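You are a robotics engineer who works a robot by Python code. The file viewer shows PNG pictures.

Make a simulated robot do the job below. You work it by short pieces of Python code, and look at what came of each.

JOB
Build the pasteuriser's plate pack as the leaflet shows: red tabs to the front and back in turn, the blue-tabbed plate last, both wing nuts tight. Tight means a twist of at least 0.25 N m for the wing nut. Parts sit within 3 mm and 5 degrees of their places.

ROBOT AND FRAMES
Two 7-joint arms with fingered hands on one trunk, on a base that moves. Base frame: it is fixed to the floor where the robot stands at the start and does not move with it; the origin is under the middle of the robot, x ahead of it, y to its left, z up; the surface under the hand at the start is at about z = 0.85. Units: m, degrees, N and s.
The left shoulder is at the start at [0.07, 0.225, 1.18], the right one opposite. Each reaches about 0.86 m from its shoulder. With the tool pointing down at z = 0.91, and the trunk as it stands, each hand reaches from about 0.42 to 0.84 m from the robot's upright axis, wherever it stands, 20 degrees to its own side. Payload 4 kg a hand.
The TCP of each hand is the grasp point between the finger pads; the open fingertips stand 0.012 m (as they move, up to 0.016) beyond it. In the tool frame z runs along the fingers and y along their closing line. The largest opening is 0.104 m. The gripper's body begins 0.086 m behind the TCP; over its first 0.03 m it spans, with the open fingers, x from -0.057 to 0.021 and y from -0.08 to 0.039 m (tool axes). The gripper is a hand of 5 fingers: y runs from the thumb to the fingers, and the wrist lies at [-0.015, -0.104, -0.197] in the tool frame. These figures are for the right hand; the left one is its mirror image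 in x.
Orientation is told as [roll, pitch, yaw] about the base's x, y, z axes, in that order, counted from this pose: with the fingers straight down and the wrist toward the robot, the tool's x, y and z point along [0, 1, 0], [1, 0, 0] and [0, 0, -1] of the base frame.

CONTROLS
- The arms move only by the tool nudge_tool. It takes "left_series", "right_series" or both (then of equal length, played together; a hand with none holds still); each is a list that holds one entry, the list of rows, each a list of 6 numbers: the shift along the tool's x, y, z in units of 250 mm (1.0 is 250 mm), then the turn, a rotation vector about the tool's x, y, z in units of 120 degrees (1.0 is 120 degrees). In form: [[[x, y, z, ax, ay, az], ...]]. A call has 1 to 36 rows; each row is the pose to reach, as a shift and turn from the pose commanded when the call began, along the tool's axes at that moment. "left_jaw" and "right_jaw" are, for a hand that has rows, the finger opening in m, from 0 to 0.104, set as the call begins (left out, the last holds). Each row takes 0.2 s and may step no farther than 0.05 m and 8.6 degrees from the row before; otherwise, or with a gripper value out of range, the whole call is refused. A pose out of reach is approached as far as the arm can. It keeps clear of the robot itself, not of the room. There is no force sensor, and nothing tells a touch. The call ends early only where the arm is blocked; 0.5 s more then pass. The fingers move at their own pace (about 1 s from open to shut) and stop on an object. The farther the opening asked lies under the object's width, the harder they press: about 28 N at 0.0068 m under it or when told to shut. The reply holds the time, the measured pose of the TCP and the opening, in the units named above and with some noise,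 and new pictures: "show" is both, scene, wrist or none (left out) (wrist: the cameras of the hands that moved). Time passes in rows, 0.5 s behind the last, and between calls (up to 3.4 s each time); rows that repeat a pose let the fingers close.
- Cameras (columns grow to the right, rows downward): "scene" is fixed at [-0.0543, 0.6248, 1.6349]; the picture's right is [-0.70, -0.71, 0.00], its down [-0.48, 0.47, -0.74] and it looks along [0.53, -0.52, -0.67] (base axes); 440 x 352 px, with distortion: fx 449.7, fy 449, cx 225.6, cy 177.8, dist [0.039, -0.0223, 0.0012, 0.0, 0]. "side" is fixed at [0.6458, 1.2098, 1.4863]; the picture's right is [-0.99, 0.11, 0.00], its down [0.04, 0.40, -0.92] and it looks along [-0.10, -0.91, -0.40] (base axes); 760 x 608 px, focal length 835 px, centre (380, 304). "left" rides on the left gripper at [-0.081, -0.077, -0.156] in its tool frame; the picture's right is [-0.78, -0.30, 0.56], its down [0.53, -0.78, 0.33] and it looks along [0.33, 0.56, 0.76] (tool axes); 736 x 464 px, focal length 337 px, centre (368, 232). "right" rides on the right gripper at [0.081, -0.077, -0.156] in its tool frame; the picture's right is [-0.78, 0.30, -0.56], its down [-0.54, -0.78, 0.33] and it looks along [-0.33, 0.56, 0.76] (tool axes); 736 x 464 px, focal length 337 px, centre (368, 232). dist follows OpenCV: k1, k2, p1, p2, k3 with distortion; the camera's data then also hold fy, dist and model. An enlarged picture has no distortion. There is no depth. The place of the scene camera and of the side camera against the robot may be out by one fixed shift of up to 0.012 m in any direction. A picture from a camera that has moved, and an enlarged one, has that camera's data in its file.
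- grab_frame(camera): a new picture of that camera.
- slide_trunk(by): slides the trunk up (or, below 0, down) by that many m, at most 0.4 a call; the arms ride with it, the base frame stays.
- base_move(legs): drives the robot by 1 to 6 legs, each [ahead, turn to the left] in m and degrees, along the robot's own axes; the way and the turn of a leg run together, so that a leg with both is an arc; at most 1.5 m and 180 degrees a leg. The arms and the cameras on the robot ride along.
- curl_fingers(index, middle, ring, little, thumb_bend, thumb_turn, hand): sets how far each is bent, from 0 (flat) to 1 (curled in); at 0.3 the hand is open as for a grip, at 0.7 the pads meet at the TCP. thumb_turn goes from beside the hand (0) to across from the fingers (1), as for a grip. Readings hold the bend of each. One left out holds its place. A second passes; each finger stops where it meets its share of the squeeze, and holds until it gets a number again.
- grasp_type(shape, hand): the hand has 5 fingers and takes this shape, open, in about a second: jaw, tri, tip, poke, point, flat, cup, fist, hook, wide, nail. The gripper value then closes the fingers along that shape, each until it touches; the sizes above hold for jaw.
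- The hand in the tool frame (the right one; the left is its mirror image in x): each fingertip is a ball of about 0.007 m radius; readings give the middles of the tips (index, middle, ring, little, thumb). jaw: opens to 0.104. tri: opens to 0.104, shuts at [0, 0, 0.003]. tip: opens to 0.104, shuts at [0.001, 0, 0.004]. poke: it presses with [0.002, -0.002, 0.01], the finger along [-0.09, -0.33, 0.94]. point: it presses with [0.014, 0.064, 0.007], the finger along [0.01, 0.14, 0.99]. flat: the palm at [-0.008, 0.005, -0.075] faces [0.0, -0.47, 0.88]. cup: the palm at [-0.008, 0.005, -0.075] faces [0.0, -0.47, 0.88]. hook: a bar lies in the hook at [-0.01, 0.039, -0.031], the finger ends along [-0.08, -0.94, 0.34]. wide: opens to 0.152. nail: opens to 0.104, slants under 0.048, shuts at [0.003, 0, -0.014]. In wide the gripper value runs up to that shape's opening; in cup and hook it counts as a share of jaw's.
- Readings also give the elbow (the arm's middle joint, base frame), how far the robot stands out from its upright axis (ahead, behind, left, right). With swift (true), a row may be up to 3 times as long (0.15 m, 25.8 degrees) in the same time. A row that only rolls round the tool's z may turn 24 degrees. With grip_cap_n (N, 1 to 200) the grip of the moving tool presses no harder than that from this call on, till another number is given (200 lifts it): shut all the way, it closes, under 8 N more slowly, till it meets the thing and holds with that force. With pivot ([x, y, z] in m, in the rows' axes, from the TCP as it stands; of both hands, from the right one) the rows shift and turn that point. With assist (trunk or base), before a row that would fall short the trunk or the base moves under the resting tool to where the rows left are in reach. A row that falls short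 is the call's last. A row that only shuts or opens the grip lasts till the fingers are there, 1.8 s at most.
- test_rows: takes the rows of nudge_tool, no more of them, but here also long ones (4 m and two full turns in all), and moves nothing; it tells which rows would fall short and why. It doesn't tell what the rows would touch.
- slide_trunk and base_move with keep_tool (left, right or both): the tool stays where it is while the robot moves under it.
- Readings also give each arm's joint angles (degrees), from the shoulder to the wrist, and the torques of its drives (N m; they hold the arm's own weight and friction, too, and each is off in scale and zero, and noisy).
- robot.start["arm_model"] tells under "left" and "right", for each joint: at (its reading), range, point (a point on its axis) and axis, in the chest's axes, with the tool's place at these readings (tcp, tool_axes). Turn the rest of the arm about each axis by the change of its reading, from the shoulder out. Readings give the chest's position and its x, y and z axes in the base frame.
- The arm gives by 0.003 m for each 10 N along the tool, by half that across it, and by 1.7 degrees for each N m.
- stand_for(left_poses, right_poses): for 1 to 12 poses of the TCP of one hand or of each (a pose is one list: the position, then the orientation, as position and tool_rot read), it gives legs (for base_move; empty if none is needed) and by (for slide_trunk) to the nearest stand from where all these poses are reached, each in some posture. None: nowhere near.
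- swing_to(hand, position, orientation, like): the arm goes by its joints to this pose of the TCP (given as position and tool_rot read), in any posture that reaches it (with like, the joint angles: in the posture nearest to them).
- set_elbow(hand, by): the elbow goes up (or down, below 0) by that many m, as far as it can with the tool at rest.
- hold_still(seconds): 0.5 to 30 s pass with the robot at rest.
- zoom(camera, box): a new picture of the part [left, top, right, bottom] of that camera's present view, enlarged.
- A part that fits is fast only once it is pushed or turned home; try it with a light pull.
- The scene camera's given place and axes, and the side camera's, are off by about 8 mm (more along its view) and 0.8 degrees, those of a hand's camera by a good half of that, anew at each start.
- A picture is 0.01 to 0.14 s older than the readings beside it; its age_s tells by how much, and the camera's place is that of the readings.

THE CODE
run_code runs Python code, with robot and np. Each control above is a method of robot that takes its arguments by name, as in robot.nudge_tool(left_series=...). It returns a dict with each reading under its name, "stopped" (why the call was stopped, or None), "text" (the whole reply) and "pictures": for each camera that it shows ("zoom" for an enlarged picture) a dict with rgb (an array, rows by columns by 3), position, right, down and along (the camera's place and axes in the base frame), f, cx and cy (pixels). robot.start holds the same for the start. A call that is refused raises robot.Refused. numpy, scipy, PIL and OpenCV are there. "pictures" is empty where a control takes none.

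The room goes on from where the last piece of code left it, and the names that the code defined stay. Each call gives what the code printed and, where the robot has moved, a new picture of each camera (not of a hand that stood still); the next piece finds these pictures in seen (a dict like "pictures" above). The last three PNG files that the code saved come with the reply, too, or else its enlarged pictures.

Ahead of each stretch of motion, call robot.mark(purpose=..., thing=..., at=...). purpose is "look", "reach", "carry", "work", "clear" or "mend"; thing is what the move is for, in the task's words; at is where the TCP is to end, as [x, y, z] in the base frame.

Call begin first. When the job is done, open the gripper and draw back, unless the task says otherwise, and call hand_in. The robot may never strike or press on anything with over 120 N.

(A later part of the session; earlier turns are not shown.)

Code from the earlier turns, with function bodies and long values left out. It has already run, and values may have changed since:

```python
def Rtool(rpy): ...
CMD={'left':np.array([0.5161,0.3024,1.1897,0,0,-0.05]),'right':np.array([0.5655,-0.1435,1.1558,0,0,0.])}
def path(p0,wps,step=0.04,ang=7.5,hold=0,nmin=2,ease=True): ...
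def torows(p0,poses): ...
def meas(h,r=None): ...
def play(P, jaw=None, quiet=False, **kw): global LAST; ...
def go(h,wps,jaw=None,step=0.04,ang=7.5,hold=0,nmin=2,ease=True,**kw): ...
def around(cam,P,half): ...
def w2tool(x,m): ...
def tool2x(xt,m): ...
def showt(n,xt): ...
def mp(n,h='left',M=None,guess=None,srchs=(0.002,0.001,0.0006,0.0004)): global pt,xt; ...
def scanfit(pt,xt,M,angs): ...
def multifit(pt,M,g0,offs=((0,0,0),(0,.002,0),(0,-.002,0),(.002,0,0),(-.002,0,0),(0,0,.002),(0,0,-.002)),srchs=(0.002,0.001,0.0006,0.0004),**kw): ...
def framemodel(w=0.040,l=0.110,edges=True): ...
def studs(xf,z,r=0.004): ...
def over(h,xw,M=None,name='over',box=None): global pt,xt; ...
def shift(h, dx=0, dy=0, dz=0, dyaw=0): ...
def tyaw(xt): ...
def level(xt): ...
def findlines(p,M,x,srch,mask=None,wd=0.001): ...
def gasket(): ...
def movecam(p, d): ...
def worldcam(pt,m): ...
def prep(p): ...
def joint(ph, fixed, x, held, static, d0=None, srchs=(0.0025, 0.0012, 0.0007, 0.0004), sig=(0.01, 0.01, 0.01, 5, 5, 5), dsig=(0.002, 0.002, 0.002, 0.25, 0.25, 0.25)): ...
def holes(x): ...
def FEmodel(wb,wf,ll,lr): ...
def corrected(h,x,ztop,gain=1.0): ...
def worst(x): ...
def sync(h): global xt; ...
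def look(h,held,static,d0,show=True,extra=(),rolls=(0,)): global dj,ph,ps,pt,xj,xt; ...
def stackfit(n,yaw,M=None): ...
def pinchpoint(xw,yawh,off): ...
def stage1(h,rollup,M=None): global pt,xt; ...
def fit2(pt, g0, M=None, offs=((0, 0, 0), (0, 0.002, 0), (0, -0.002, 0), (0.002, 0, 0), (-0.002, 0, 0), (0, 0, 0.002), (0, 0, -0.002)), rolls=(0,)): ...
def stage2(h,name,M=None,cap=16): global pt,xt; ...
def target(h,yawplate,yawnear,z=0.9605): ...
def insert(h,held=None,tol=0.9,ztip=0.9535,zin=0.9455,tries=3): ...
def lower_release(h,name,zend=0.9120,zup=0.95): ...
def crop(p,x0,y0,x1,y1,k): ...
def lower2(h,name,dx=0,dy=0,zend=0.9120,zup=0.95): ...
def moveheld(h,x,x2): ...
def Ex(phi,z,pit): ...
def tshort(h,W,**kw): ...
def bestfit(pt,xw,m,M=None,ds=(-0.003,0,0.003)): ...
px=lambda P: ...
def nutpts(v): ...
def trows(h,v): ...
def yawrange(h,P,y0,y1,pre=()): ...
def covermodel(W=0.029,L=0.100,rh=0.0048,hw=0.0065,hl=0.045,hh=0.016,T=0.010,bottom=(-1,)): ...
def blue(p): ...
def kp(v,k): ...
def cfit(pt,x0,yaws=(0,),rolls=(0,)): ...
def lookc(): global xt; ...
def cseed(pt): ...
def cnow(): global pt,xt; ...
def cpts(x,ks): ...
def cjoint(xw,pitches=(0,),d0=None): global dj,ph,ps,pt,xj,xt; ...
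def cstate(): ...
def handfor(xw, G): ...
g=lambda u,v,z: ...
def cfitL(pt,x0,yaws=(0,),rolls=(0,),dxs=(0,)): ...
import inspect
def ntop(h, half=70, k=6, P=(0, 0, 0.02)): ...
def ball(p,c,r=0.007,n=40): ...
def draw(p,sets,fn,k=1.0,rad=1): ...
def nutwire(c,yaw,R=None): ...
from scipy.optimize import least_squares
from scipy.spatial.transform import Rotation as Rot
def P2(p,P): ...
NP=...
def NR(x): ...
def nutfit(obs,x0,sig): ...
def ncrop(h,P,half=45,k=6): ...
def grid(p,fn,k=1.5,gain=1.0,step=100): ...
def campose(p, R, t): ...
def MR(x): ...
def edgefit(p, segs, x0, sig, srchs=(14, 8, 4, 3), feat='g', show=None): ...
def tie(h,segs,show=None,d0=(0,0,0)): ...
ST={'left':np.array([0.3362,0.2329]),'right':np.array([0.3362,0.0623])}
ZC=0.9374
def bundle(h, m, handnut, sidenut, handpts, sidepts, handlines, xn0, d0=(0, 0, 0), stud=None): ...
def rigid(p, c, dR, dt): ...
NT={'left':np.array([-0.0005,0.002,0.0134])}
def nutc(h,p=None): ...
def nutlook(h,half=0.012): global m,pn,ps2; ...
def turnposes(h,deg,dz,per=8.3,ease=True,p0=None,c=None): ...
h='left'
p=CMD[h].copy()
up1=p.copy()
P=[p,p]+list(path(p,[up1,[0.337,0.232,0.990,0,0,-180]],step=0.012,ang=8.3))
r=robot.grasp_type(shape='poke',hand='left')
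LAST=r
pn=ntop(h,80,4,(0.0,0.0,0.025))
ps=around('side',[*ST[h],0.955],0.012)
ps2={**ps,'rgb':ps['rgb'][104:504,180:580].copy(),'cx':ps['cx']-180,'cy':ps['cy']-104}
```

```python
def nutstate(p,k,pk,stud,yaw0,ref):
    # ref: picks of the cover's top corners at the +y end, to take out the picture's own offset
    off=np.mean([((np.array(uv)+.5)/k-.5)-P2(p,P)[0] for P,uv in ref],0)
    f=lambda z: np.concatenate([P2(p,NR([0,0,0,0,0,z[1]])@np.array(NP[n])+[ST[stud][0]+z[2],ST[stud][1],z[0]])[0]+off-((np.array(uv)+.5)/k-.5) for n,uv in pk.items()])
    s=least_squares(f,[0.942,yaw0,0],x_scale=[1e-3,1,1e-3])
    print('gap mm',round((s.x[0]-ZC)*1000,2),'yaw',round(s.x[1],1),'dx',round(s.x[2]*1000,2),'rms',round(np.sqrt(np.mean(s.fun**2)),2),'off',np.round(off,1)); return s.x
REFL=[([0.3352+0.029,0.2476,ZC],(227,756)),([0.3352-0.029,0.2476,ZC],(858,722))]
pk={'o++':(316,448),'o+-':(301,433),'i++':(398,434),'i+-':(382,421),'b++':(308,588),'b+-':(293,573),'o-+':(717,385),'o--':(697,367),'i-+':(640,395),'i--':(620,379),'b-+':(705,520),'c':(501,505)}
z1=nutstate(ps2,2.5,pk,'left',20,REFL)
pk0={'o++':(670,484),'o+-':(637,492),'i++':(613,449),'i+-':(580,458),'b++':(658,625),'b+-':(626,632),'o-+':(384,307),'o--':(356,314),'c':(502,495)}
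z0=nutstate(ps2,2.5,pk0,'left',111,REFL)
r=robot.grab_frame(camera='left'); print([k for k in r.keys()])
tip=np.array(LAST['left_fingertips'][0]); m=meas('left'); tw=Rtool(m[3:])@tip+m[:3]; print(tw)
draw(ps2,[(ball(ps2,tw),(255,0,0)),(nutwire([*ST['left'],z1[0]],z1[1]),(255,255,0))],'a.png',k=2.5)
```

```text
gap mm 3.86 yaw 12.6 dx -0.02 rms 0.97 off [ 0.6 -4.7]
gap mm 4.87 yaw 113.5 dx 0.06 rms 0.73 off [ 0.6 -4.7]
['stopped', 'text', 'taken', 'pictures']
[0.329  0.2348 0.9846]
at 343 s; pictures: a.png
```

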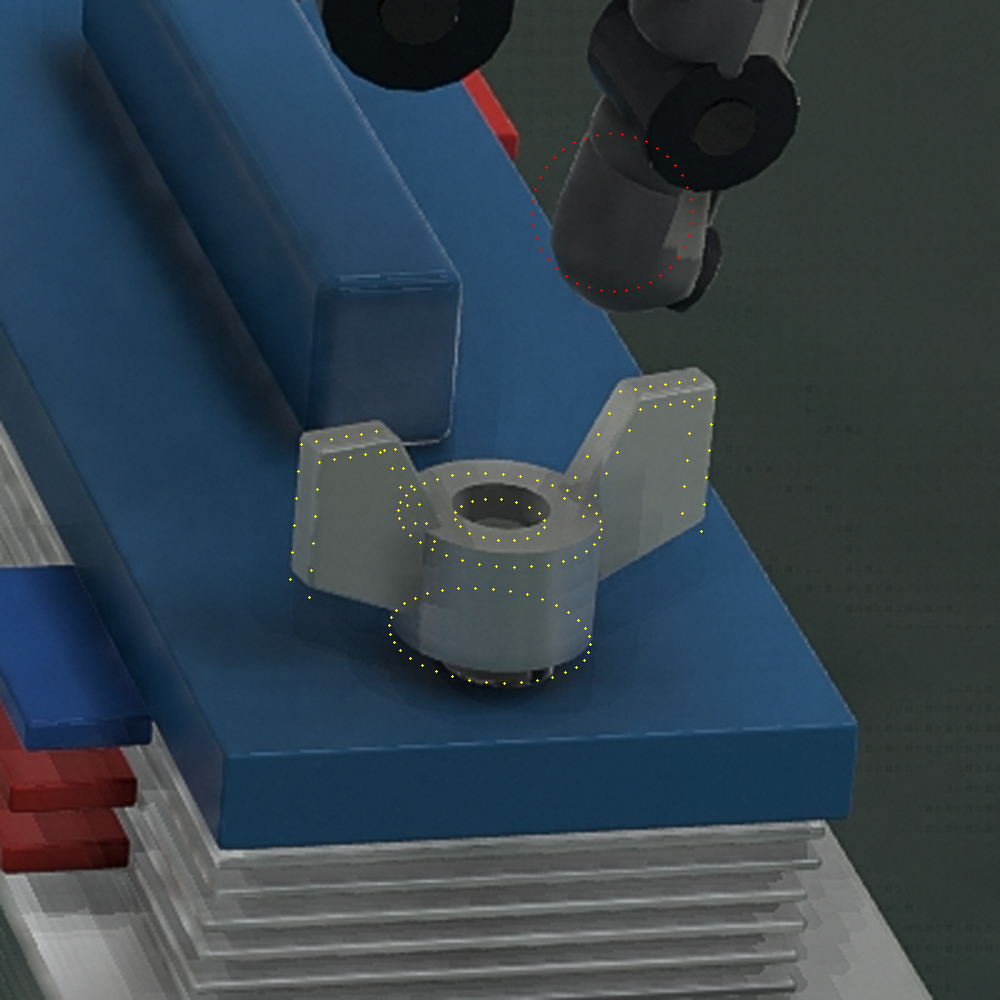

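```python
robot.mark(purpose='work',thing='left wing nut',at=[0.358,0.243,0.963])
CC={'left':np.array([0.3445,0.2310])}
def onc(h,a,z,R=0.018,yaw=None):
    return np.r_[CC[h]+R*np.array([np.cos(np.radians(a)),np.sin(np.radians(a))]),z,0,0,(CMD[h][5] if yaw is None else yaw)]
z0=0.9657
P=[onc('left',135,0.984,0.014),onc('left',115,0.975),onc('left',96,0.968)]
A=np.linspace(74,-678,33)
P+=[onc('left',a,z0-0.00125*max(0,42-a)/360,0.0185) for a in A]
print(len(P),np.round(P[-1],4))
r=play({'left':P})
def sidenut(h,fn='b.png',z=0.955,half=0.012):
    global ps2
    ps=around('side',[*ST[h],z],half)
    ps2={**ps,'rgb':ps['rgb'][104:504,180:580].copy(),'cx':ps['cx']-180,'cy':ps['cy']-104}
    grid(ps2,fn,2.5,1.6)
sidenut('left')
pn=ntop('left',80,4,(0.0,0.0,0.01)); grid(pn,'a.png',1.2,1.4)
```

```text
36 [   0.3582    0.2434    0.9632    0.        0.     -180.    ]
left t 350.2 at [   0.3526    0.2377    0.9678    0.4      -0.6    -179.9   ] err mm [-5.6 -5.7  4.6] deg [ 0.4 -0.6  0.1] gap 0.0 stopped None
   tips [0.0011, 0.0163, 0.007] [0.008, -0.0043, -0.0469] [-0.0057, -0.003, -0.0408] q [86.2, 44.9, -120.1, 101.6, 112.6, -80.9, -131.6] chest z 1.353
   tau [11.75, 1.51, 1.02, -4.18, -3.1, -0.62, 0.1]
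at 350 s; pictures: scene, left, side, b.png, a.png
```

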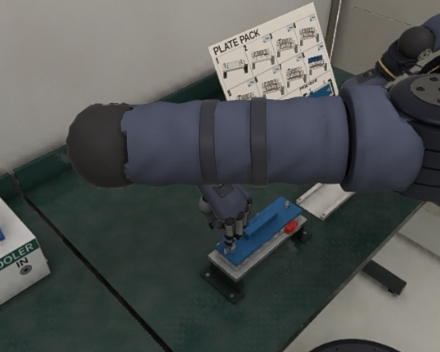

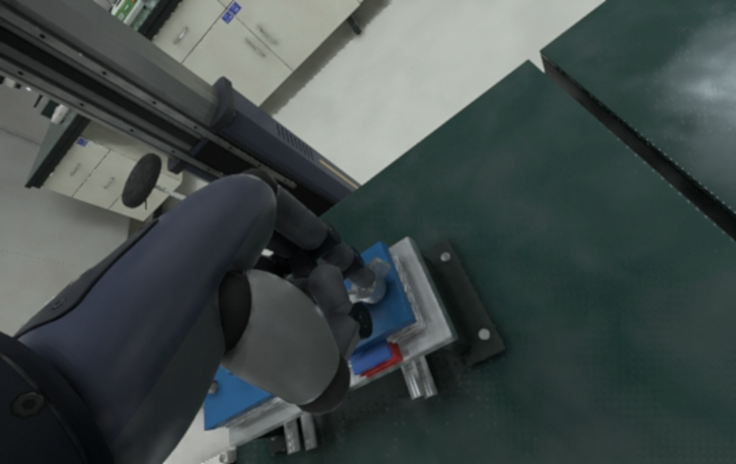

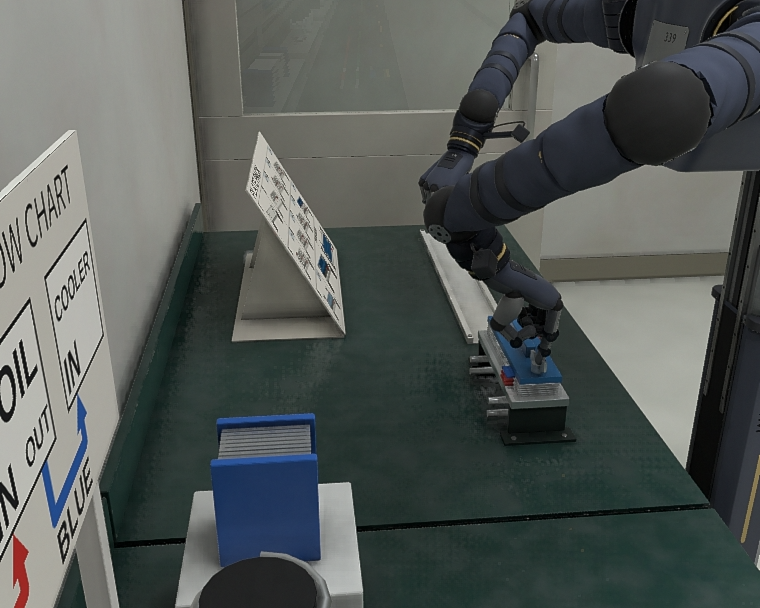

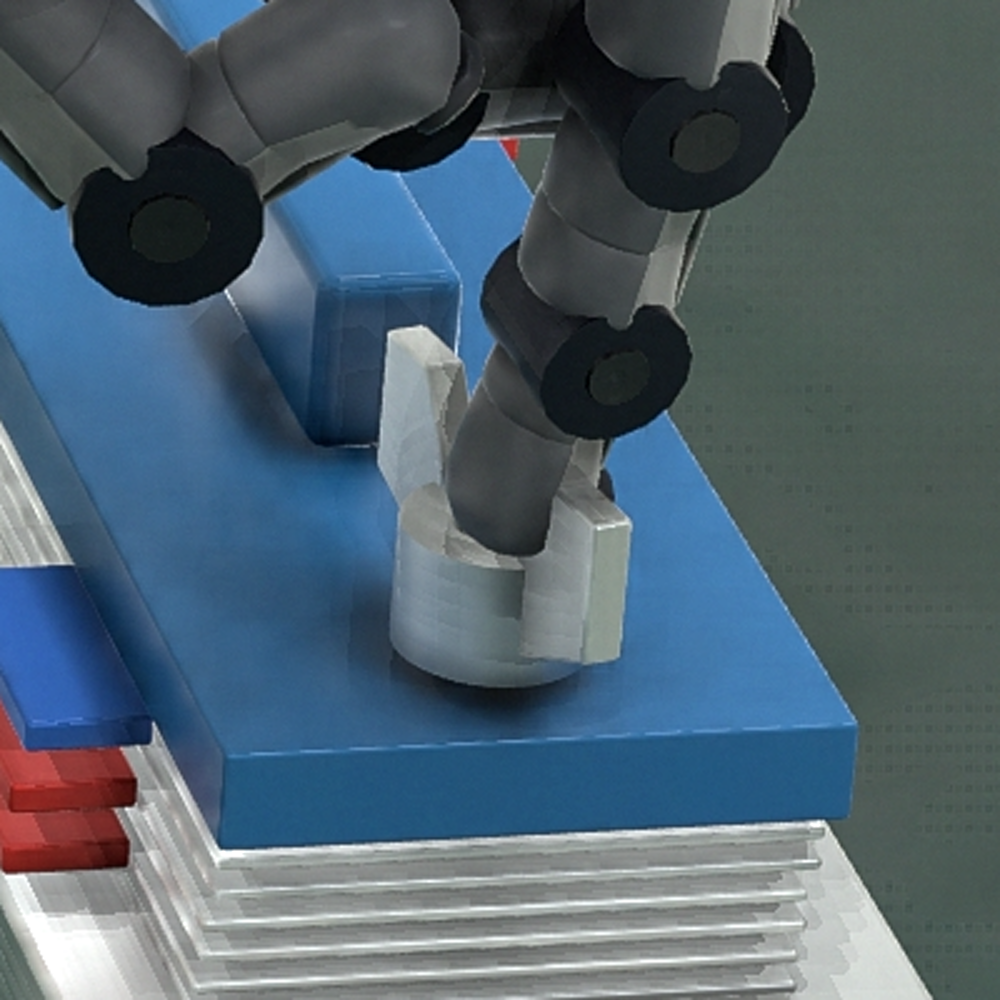

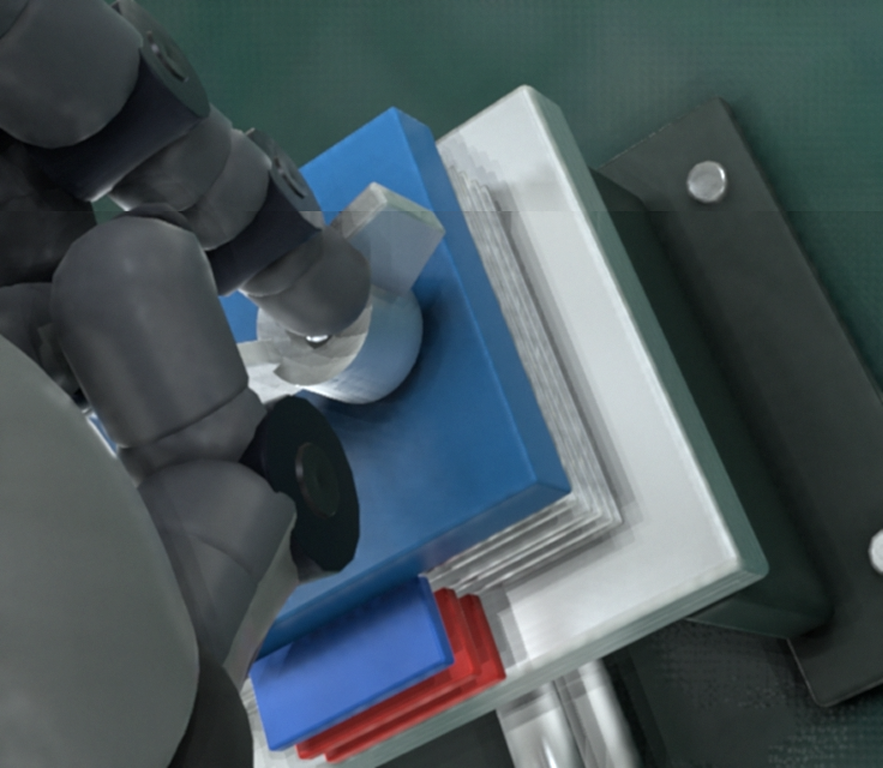

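```python
robot.mark(purpose='mend',thing='left wing nut',at=[0.346,0.233,0.985])
r=go('left',[[0.350,0.236,0.972,0,0,-180],[0.346,0.233,0.986,0,0,-180]],step=0.008)
print(r['left_bend'],r['left_fingertips'])
sidenut('left')
```

```text
left t 352.0 at [  0.3456   0.2327   0.9844   0.       0.     179.9   ] err mm [-0.4 -0.3 -1.6] deg [ 0.   0.  -0.1] gap 0.0 stopped None
   tips [-0.0031, 0.0, 0.0029] [0.008, -0.0043, -0.0469] [-0.0057, -0.003, -0.0408] q [88.0, 46.1, -119.2, 106.2, 112.1, -81.5, -127.8] chest z 1.3521
   tau [13.06, -1.0, 4.64, 0.32, 0.31, -0.56, -0.03]
[0.72, 0.93, 0.95, 0.96, 1.0, 1.0] [[-0.0031, 0.0, 0.0029], [0.008, -0.0043, -0.0469], [0.024, -0.0069, -0.0549], [0.0369, -0.0091, -0.0614], [-0.0057, -0.003, -0.0408]]
at 352 s; pictures: scene, left, side, b.png
```

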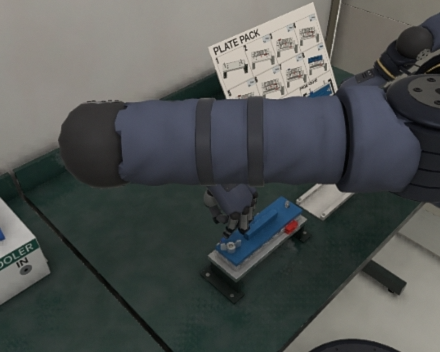

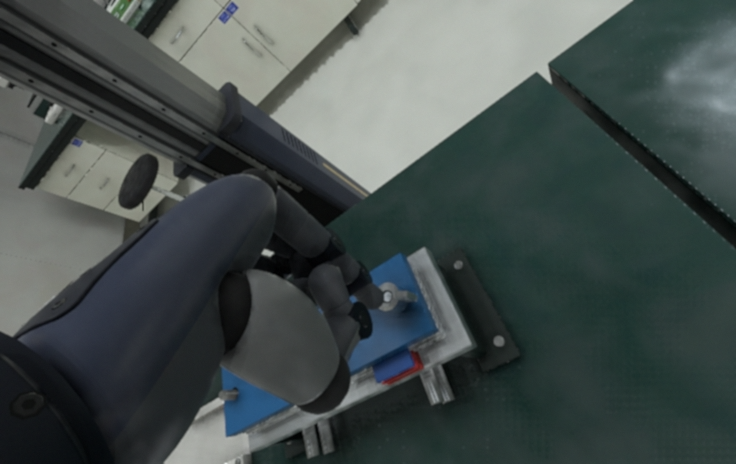

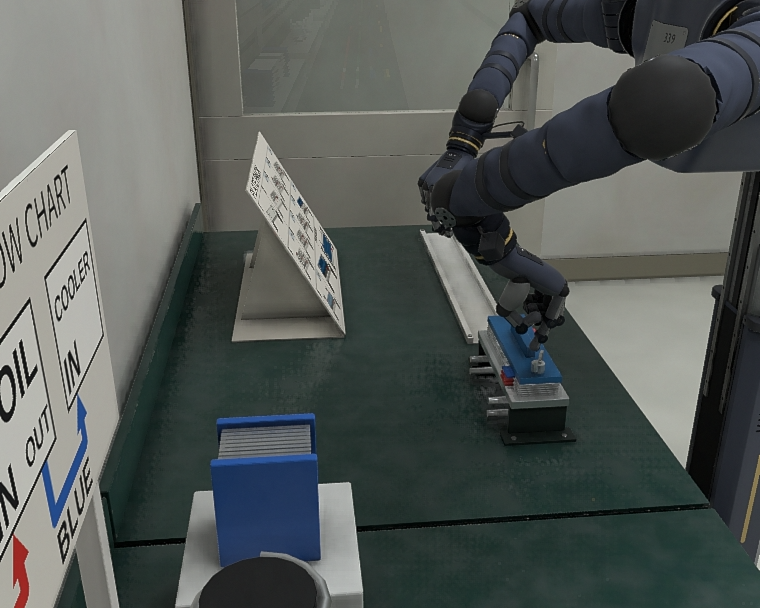

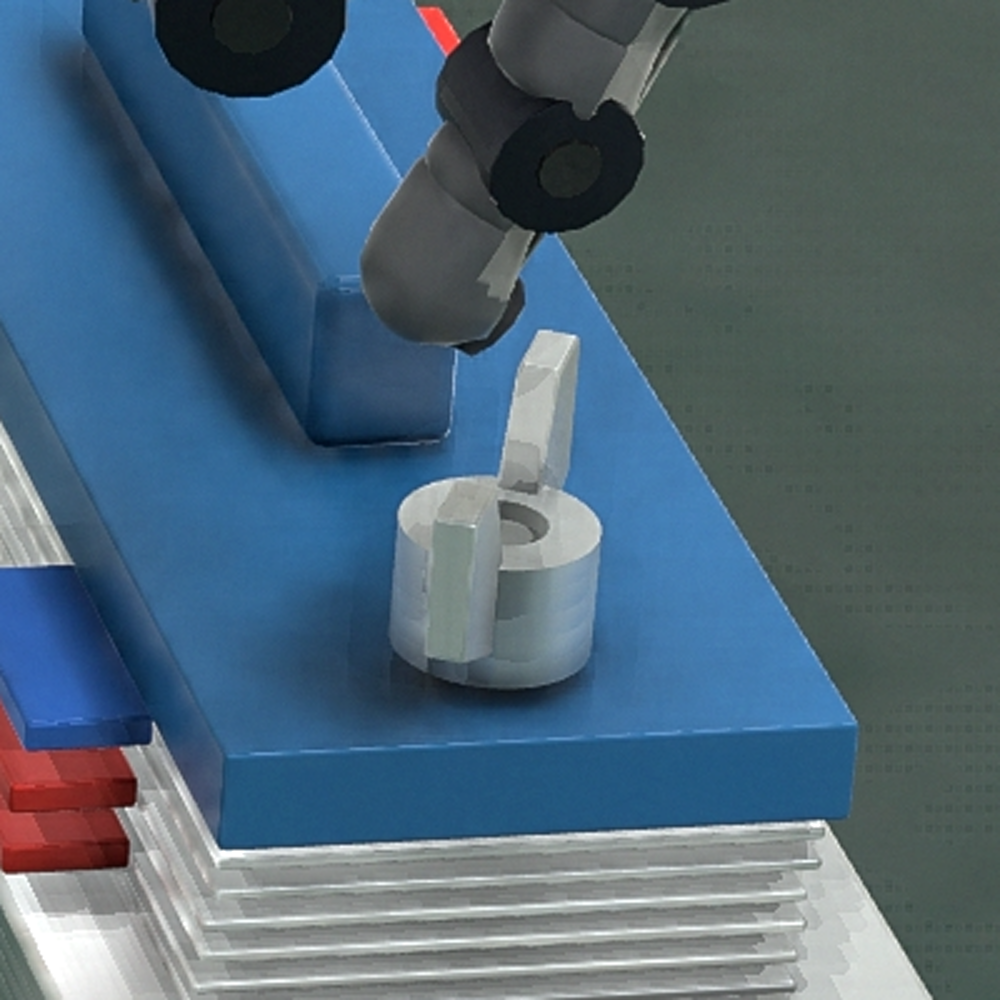

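```python
pk={'o++':(466,523),'o+-':(434,520),'b++':(462,660),'b+-':(428,657),'o-+':(578,334),'o--':(541,330),'i-+':(561,368),'i--':(526,364),'c':(500,523)}
z2=nutstate(ps2,2.5,pk,'left',62,REFL)
m=meas('left'); tip=np.array(LAST['left_fingertips'][0]); tw=Rtool(m[3:])@tip+m[:3]; print(tw)
draw(ps2,[(ball(ps2,tw+[-0.0013,0.001,-0.0003]),(255,0,0))],'a.png',k=2.5)
```

```text
gap mm 2.16 yaw 60.5 dx -0.01 rms 1.22 off [ 0.6 -4.7]
[0.3456 0.2358 0.9815]
at 352 s; pictures: a.png
```

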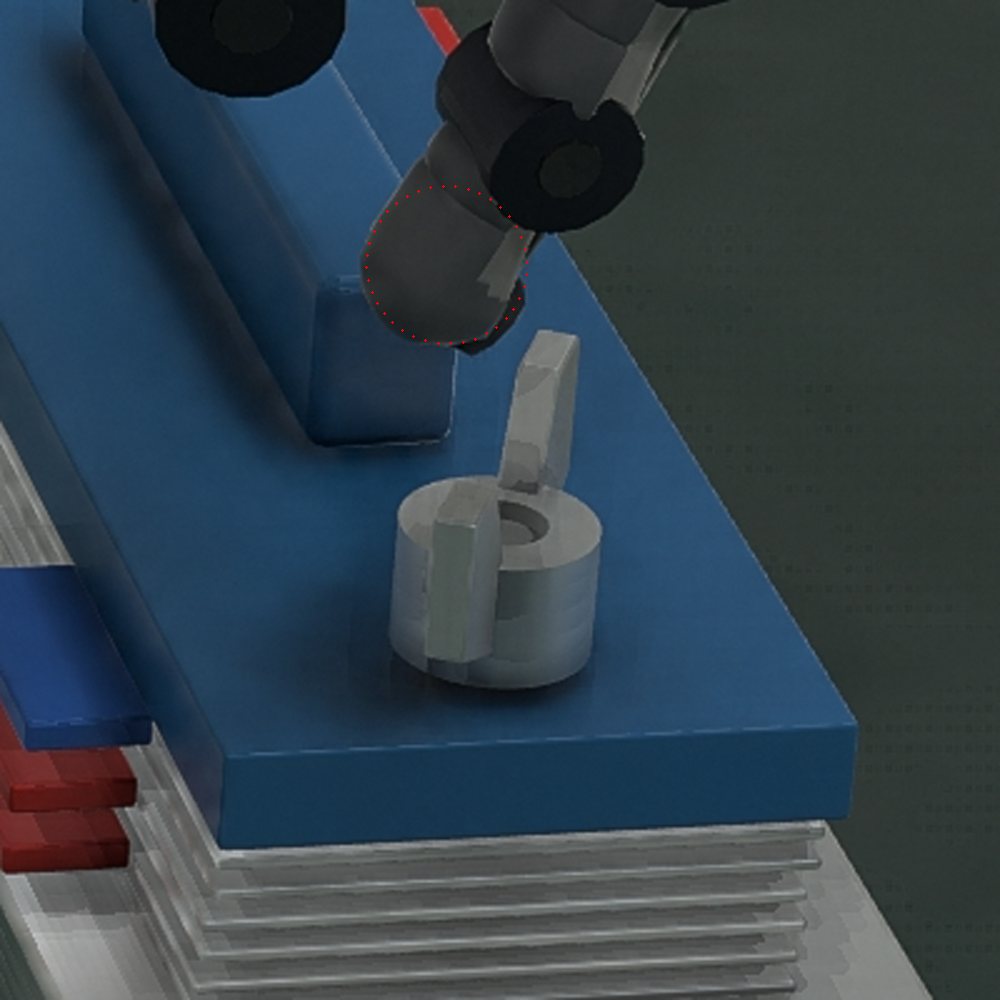

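```python
robot.mark(purpose='work',thing='left wing nut',at=[0.326,0.243,0.96])
CC['left']=np.array([0.3375,0.2288])
z0=0.962
P=[onc('left',5,0.980,0.015),onc('left',-15,0.971),onc('left',-35,0.964)]
A=np.linspace(-57,-591,25)
P+=[onc('left',a,z0-0.00125*max(0,-91-a)/360,0.0185) for a in A]
r=play({'left':P})
sidenut('left')
pn=ntop('left',80,4,(0.0,0.0,0.01)); grid(pn,'a.png',1.2,1.4)
```

```text
left t 358.1 at [  0.3242   0.2447   0.9589   0.      -0.1    179.9   ] err mm [-1.7  1.5 -1.4] deg [ 0.  -0.1 -0.1] gap 0.0 stopped None
   tips [-0.0008, 0.0062, 0.0051] [0.008, -0.0043, -0.0469] [-0.0057, -0.003, -0.0408] q [85.0, 47.7, -121.1, 107.5, 108.4, -78.3, -128.1] chest z 1.3543
   tau [12.64, -1.06, 5.07, 0.55, 0.24, -0.23, -0.02]
at 358 s; pictures: scene, left, side, b.png, a.png
```

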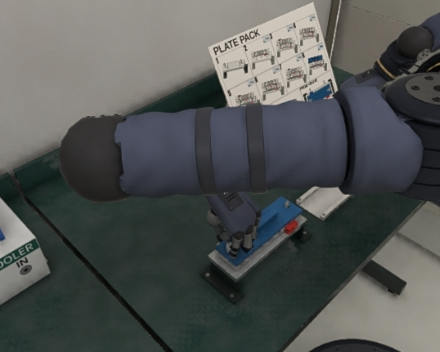

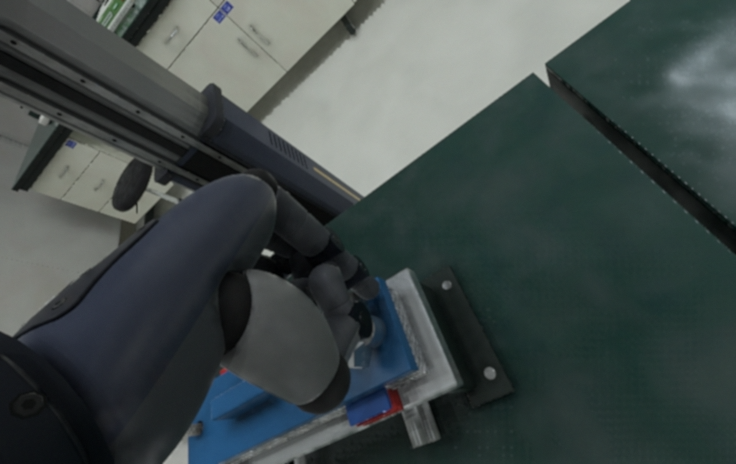

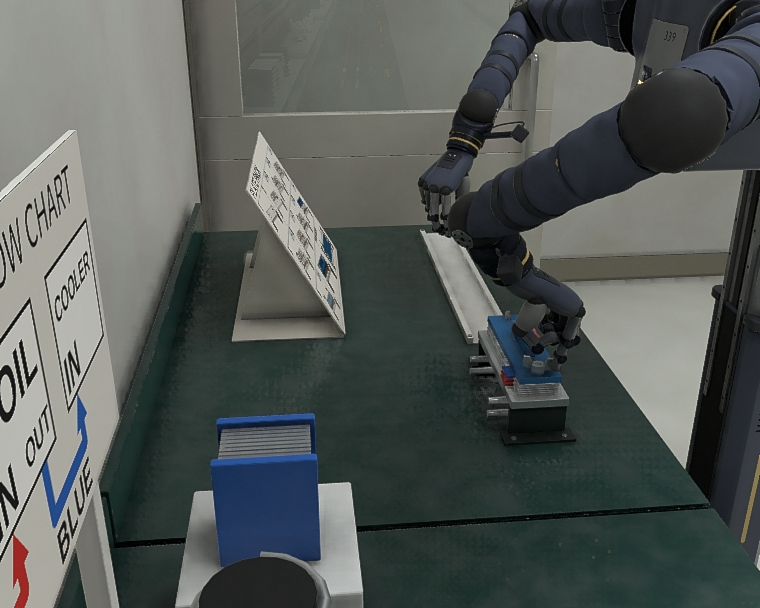

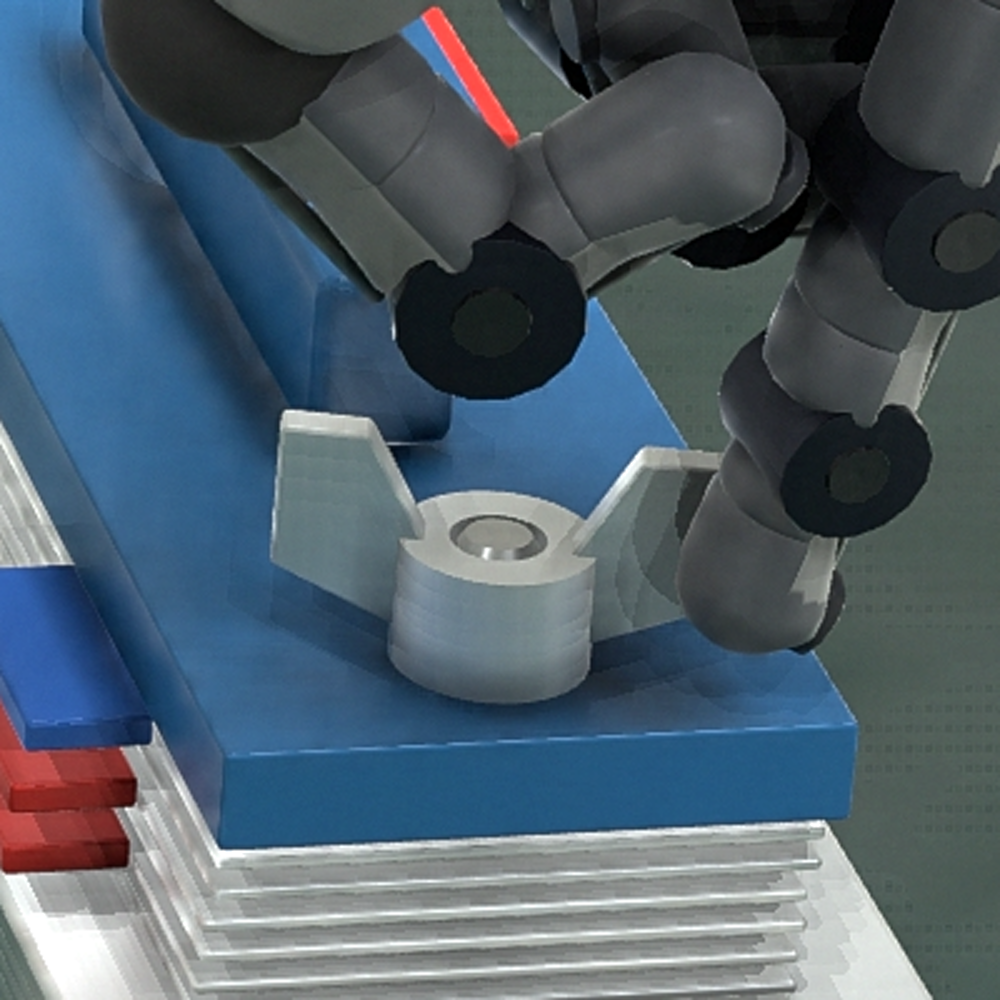

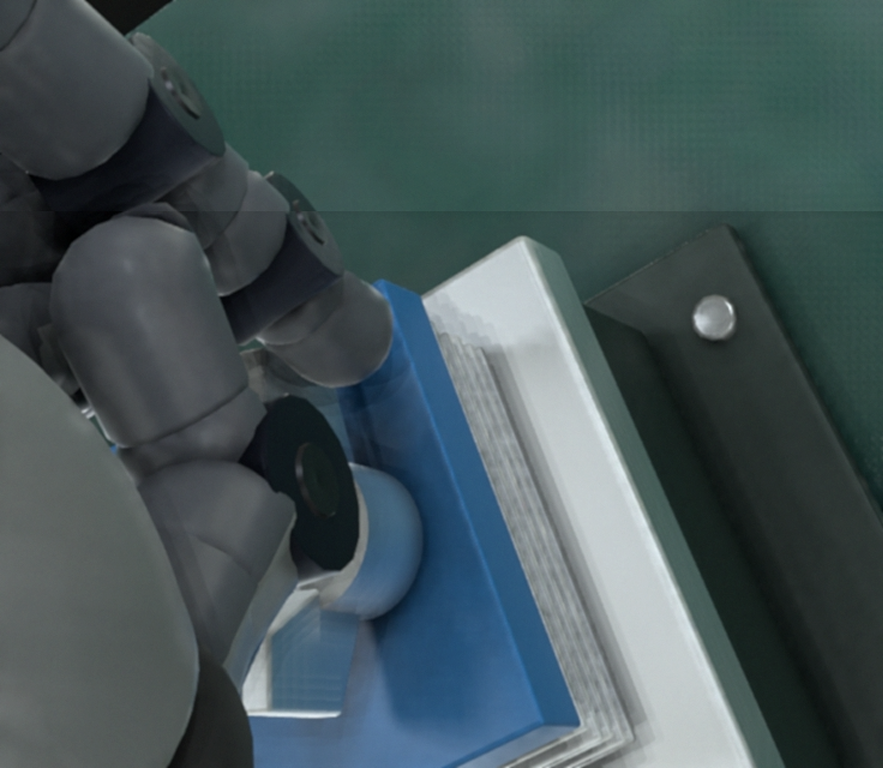

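```python
pk={'o++':(281,426),'o+-':(283,410),'i++':(368,434),'i+-':(373,416),'b++':(271,562),'i-+':(638,464),'i--':(641,448),'c':(497,537)}
z3=nutstate(ps2,2.5,pk,'left',-15,REFL)
h='left'; NC={'left':np.array([0.3376,0.2315])}
robot.mark(purpose='reach',thing='left wing nut',at=[0.3376,0.2315,0.952])
p=CMD[h].copy(); p[2]=0.978
r=go(h,[p,[*NC[h],0.988,0,0,-180]],step=0.012)
r=robot.grasp_type(shape='tri',hand='left'); LAST=r
yw=z3[1]+90-15; print(yw)
def rollrows(h,deg,per=22):
    n=int(np.ceil(abs(deg)/per)); w=np.ones(n+1); w[0]=w[-1]=0.5; s=np.cumsum(w)/w.sum()
    return [np.r_[CMD[h][:5],CMD[h][5]+deg*f] for f in s]
P=rollrows(h,yw+180)
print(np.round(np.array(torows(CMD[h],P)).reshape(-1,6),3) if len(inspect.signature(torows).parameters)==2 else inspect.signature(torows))
```

```text
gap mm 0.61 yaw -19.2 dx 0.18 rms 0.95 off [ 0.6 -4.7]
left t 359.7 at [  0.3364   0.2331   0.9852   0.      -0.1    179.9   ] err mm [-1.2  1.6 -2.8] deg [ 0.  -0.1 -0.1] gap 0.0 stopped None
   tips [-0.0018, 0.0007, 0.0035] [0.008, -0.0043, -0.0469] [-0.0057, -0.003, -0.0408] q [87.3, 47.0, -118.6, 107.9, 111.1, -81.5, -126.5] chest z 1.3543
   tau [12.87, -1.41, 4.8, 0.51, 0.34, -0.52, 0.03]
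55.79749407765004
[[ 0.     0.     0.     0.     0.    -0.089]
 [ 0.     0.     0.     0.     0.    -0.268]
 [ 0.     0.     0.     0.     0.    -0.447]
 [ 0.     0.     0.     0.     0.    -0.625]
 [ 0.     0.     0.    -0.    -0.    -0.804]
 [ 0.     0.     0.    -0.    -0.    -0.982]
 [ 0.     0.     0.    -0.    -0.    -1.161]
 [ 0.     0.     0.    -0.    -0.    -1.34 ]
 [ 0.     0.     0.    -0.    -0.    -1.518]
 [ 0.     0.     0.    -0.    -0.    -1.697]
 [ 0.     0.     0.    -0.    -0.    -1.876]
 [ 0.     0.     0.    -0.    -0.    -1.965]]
at 361 s; pictures: scene, left, side
```

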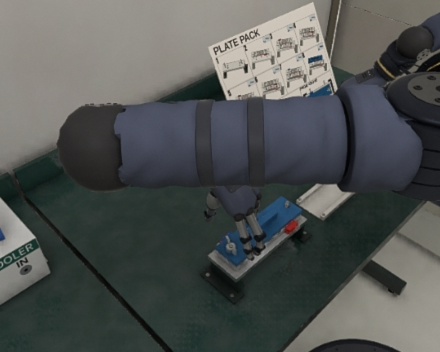

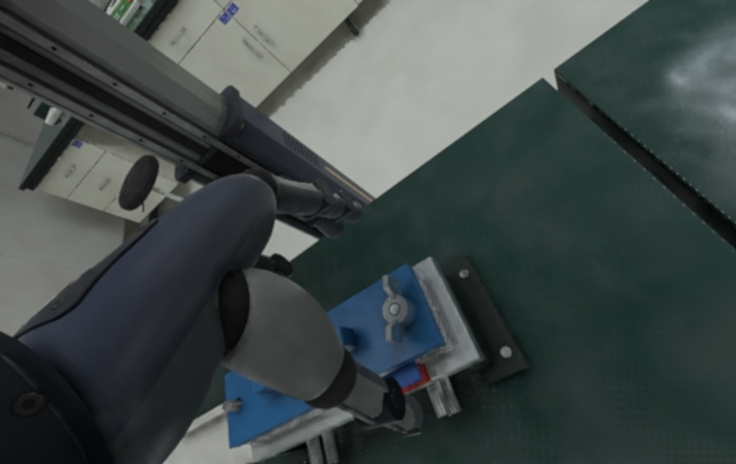

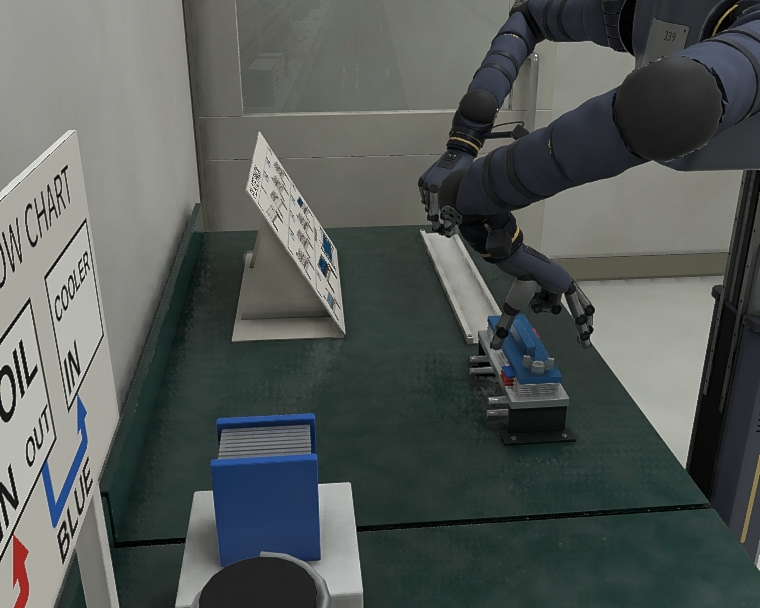

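```python
P=rollrows(h,yw+180)
P+=[np.r_[NC[h],z,0,0,yw] for z in (0.979,0.968,0.959,0.9538)]
t=robot.test_rows(left_series=[np.array(torows(CMD[h],P)).reshape(-1,6).tolist()]); print(t['text'][:500])
if 'every row is in reach' in t['text']:
    r=play({h:P},{h:0.032})
    nutlook('left')
```

```text
every row is in reach
left fingertips at the last pose, as now bent (base frame): [[0.377, 0.276, 0.949], [0.363, 0.286, 0.948], [0.312, 0.241, 1.007], [0.301, 0.246, 1.014], [0.303, 0.183, 0.95]]
left t 367.5 at [ 0.3365  0.2319  0.9516  0.2     0.2    55.8   ] err mm [-1.1  0.4 -2.2] deg [0.2 0.2 0. ] gap 0.032 stopped None
   tips [-0.009, 0.0232, 0.0037] [0.0094, 0.0239, 0.0045] [0.0001, -0.0241, 0.0025] q [55.3, 48.2, -102.3, 133.2, 26.2, -111.3, 145.2] chest z 1.3526
   tau [9.08, 1.8, 3.29, 3.24, -0.71, -0.58, 0.0]
at 367 s; pictures: scene, left, side, a.png, b.png
```

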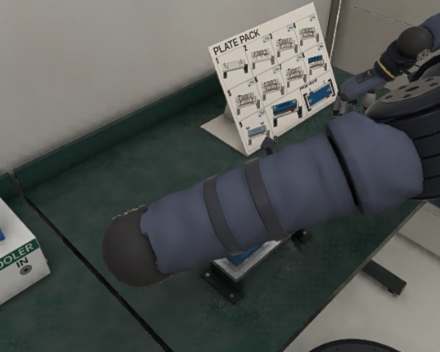

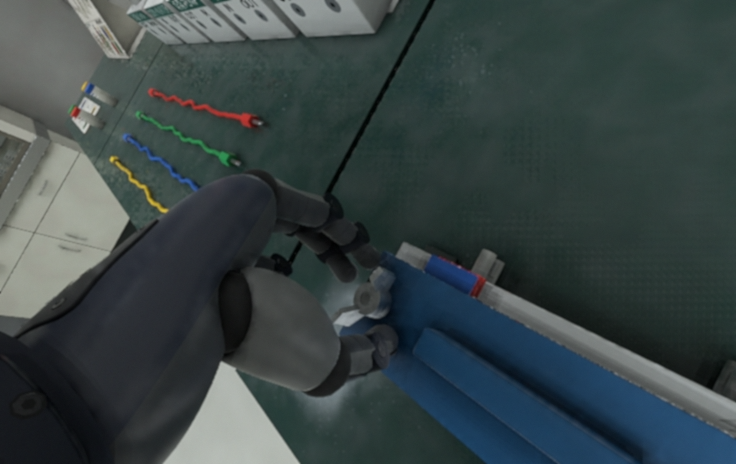

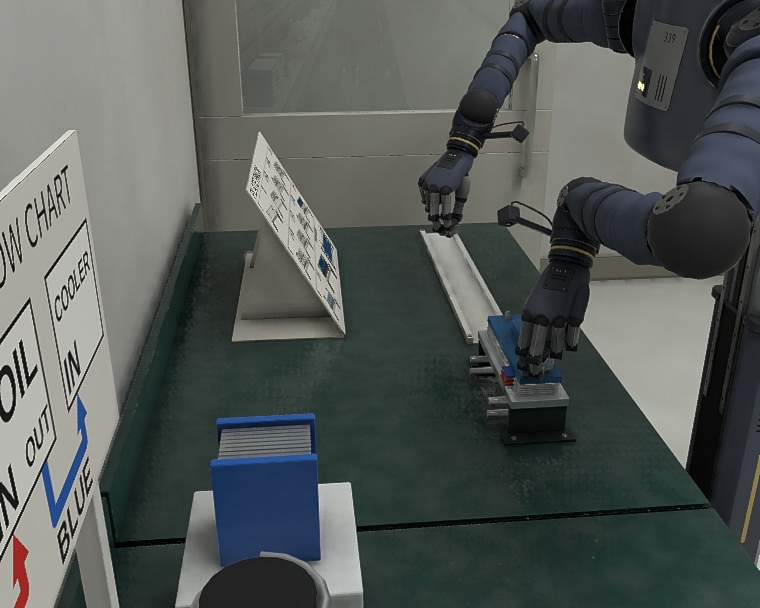

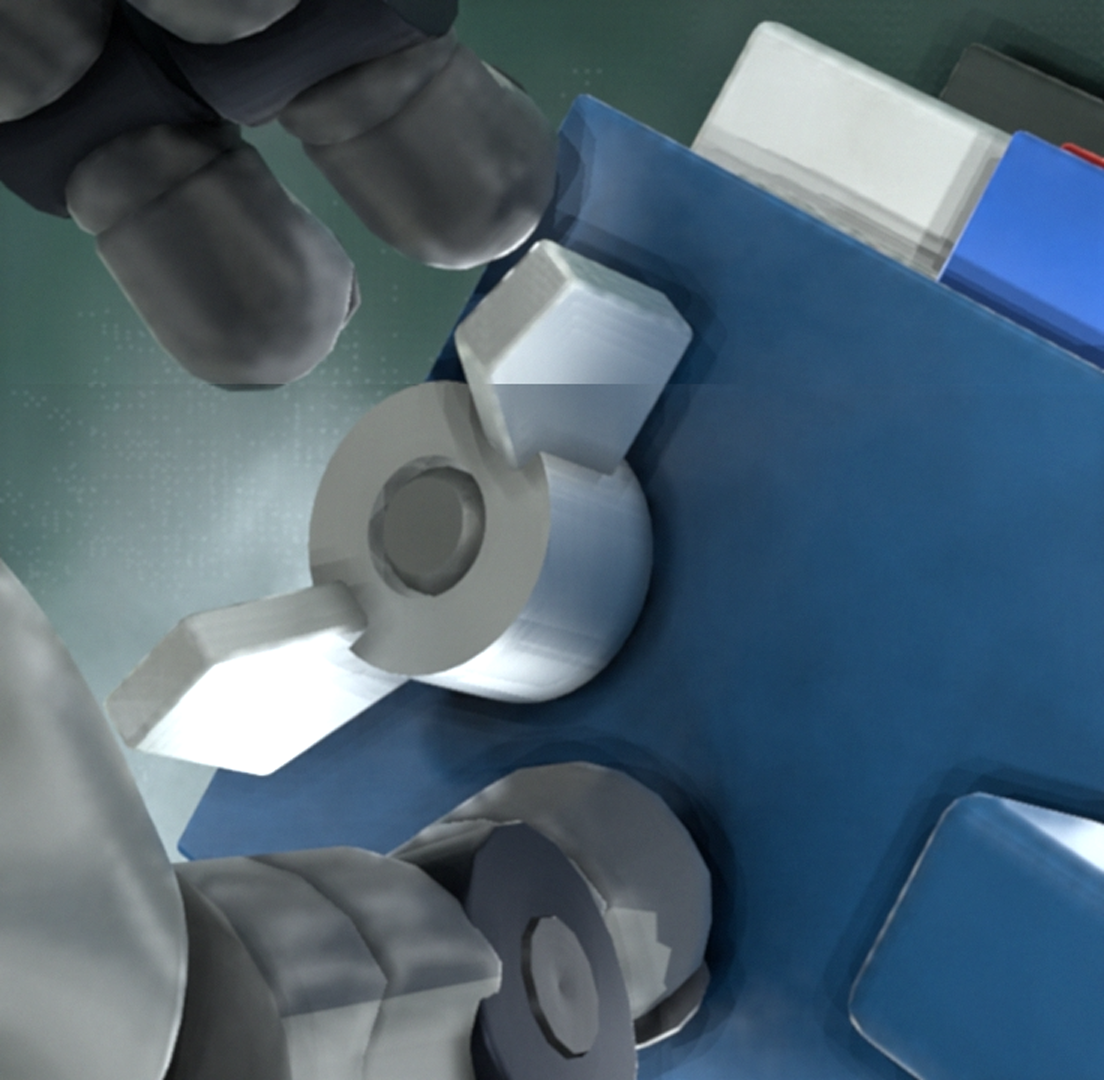

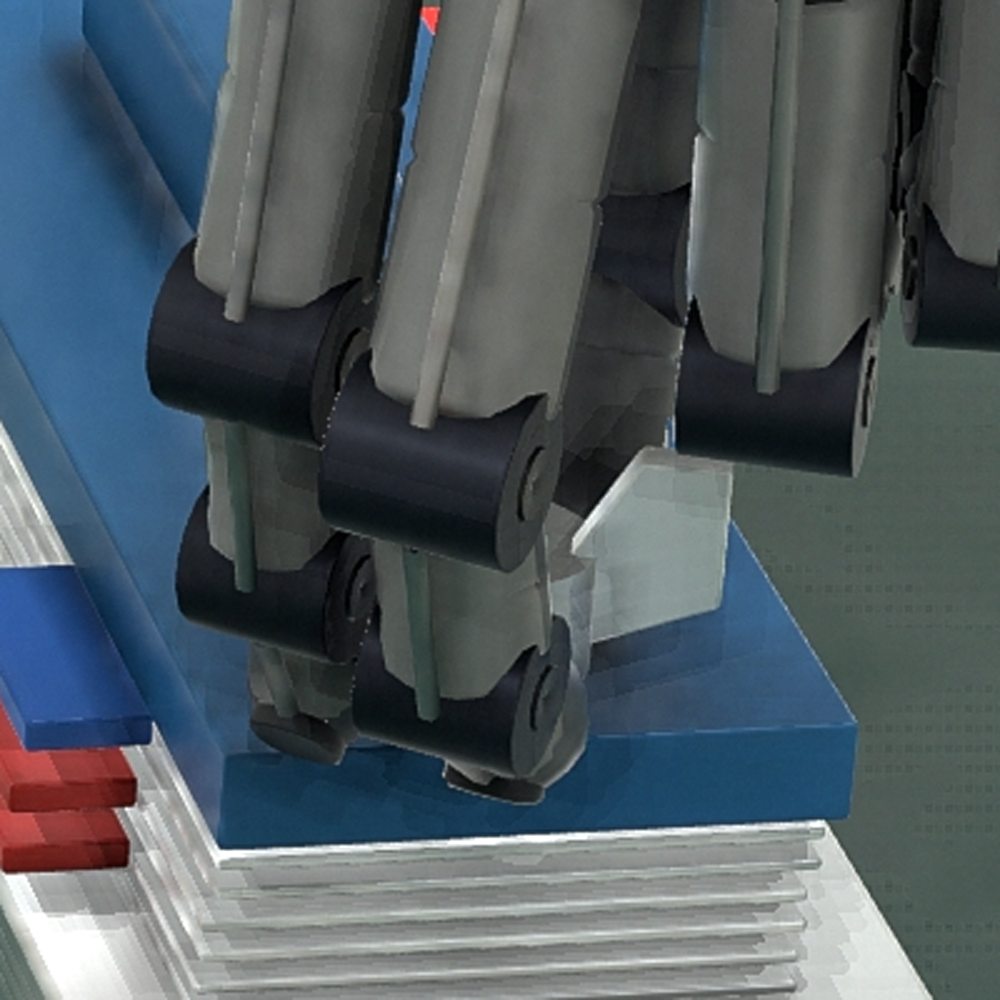

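```python
robot.mark(purpose='work',thing='left wing nut',at=[0.3376,0.2315,0.952])
NT['left']=np.array([-0.0003,0.0003,0.0125])
p=CMD[h].copy(); p[0]+=0.0003
r=play({h:[p,p,p]},{h:0.0},grip_cap_n=16)
TL=[]
def twist(h,deg,dz=0.0,per=8.3,**kw):
    P=turnposes(h,deg,dz,per=per); r=play({h:P},quiet=True,**kw); m=meas(h)
    lag=(m[5]-CMD[h][5]+180)%360-180; tq=r[h+'_joint torques']
    print('yaw',round(CMD[h][5],1),'lag',round(lag,2),'err',np.round((m[:3]-CMD[h][:3])*1000,1),'tau',tq,'tips',[list(np.round(np.array(r[h+'_fingertips'][i])*1000,1)) for i in (0,1,4)],r['stopped'])
    TL.append((h,CMD[h].copy(),m,tq,r[h+'_joint angles'])); return r
r=twist(h,-140,-0.0008)
nutlook('left')
```

```text
left t 369.4 at [ 0.3363  0.2312  0.9516  0.1     0.1    55.8   ] err mm [-1.6 -0.3 -2.2] deg [0.1 0.1 0. ] gap 0.0082 stopped None
   tips [-0.0091, 0.0103, 0.0037] [0.0094, 0.0103, 0.0036] [0.0005, -0.0129, 0.0027] q [55.3, 48.1, -102.3, 133.2, 26.1, -111.3, 145.2] chest z 1.3525
   tau [9.43, 2.53, 3.3, 2.76, -0.75, -0.94, 0.03]
yaw -84.2 lag 0.4 err [-1.   0.5 -1.8] tau [7.74, 0.1, 5.06, 1.69, -0.03, 0.31, -0.04] tips [[np.float64(-10.0), np.float64(10.0), np.float64(3.7)], [np.float64(9.0), np.float64(8.9), np.float64(3.2)], [np.float64(0.5), np.float64(-12.9), np.float64(2.7)]] None
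at 373 s; pictures: scene, left, side, a.png, b.png
```

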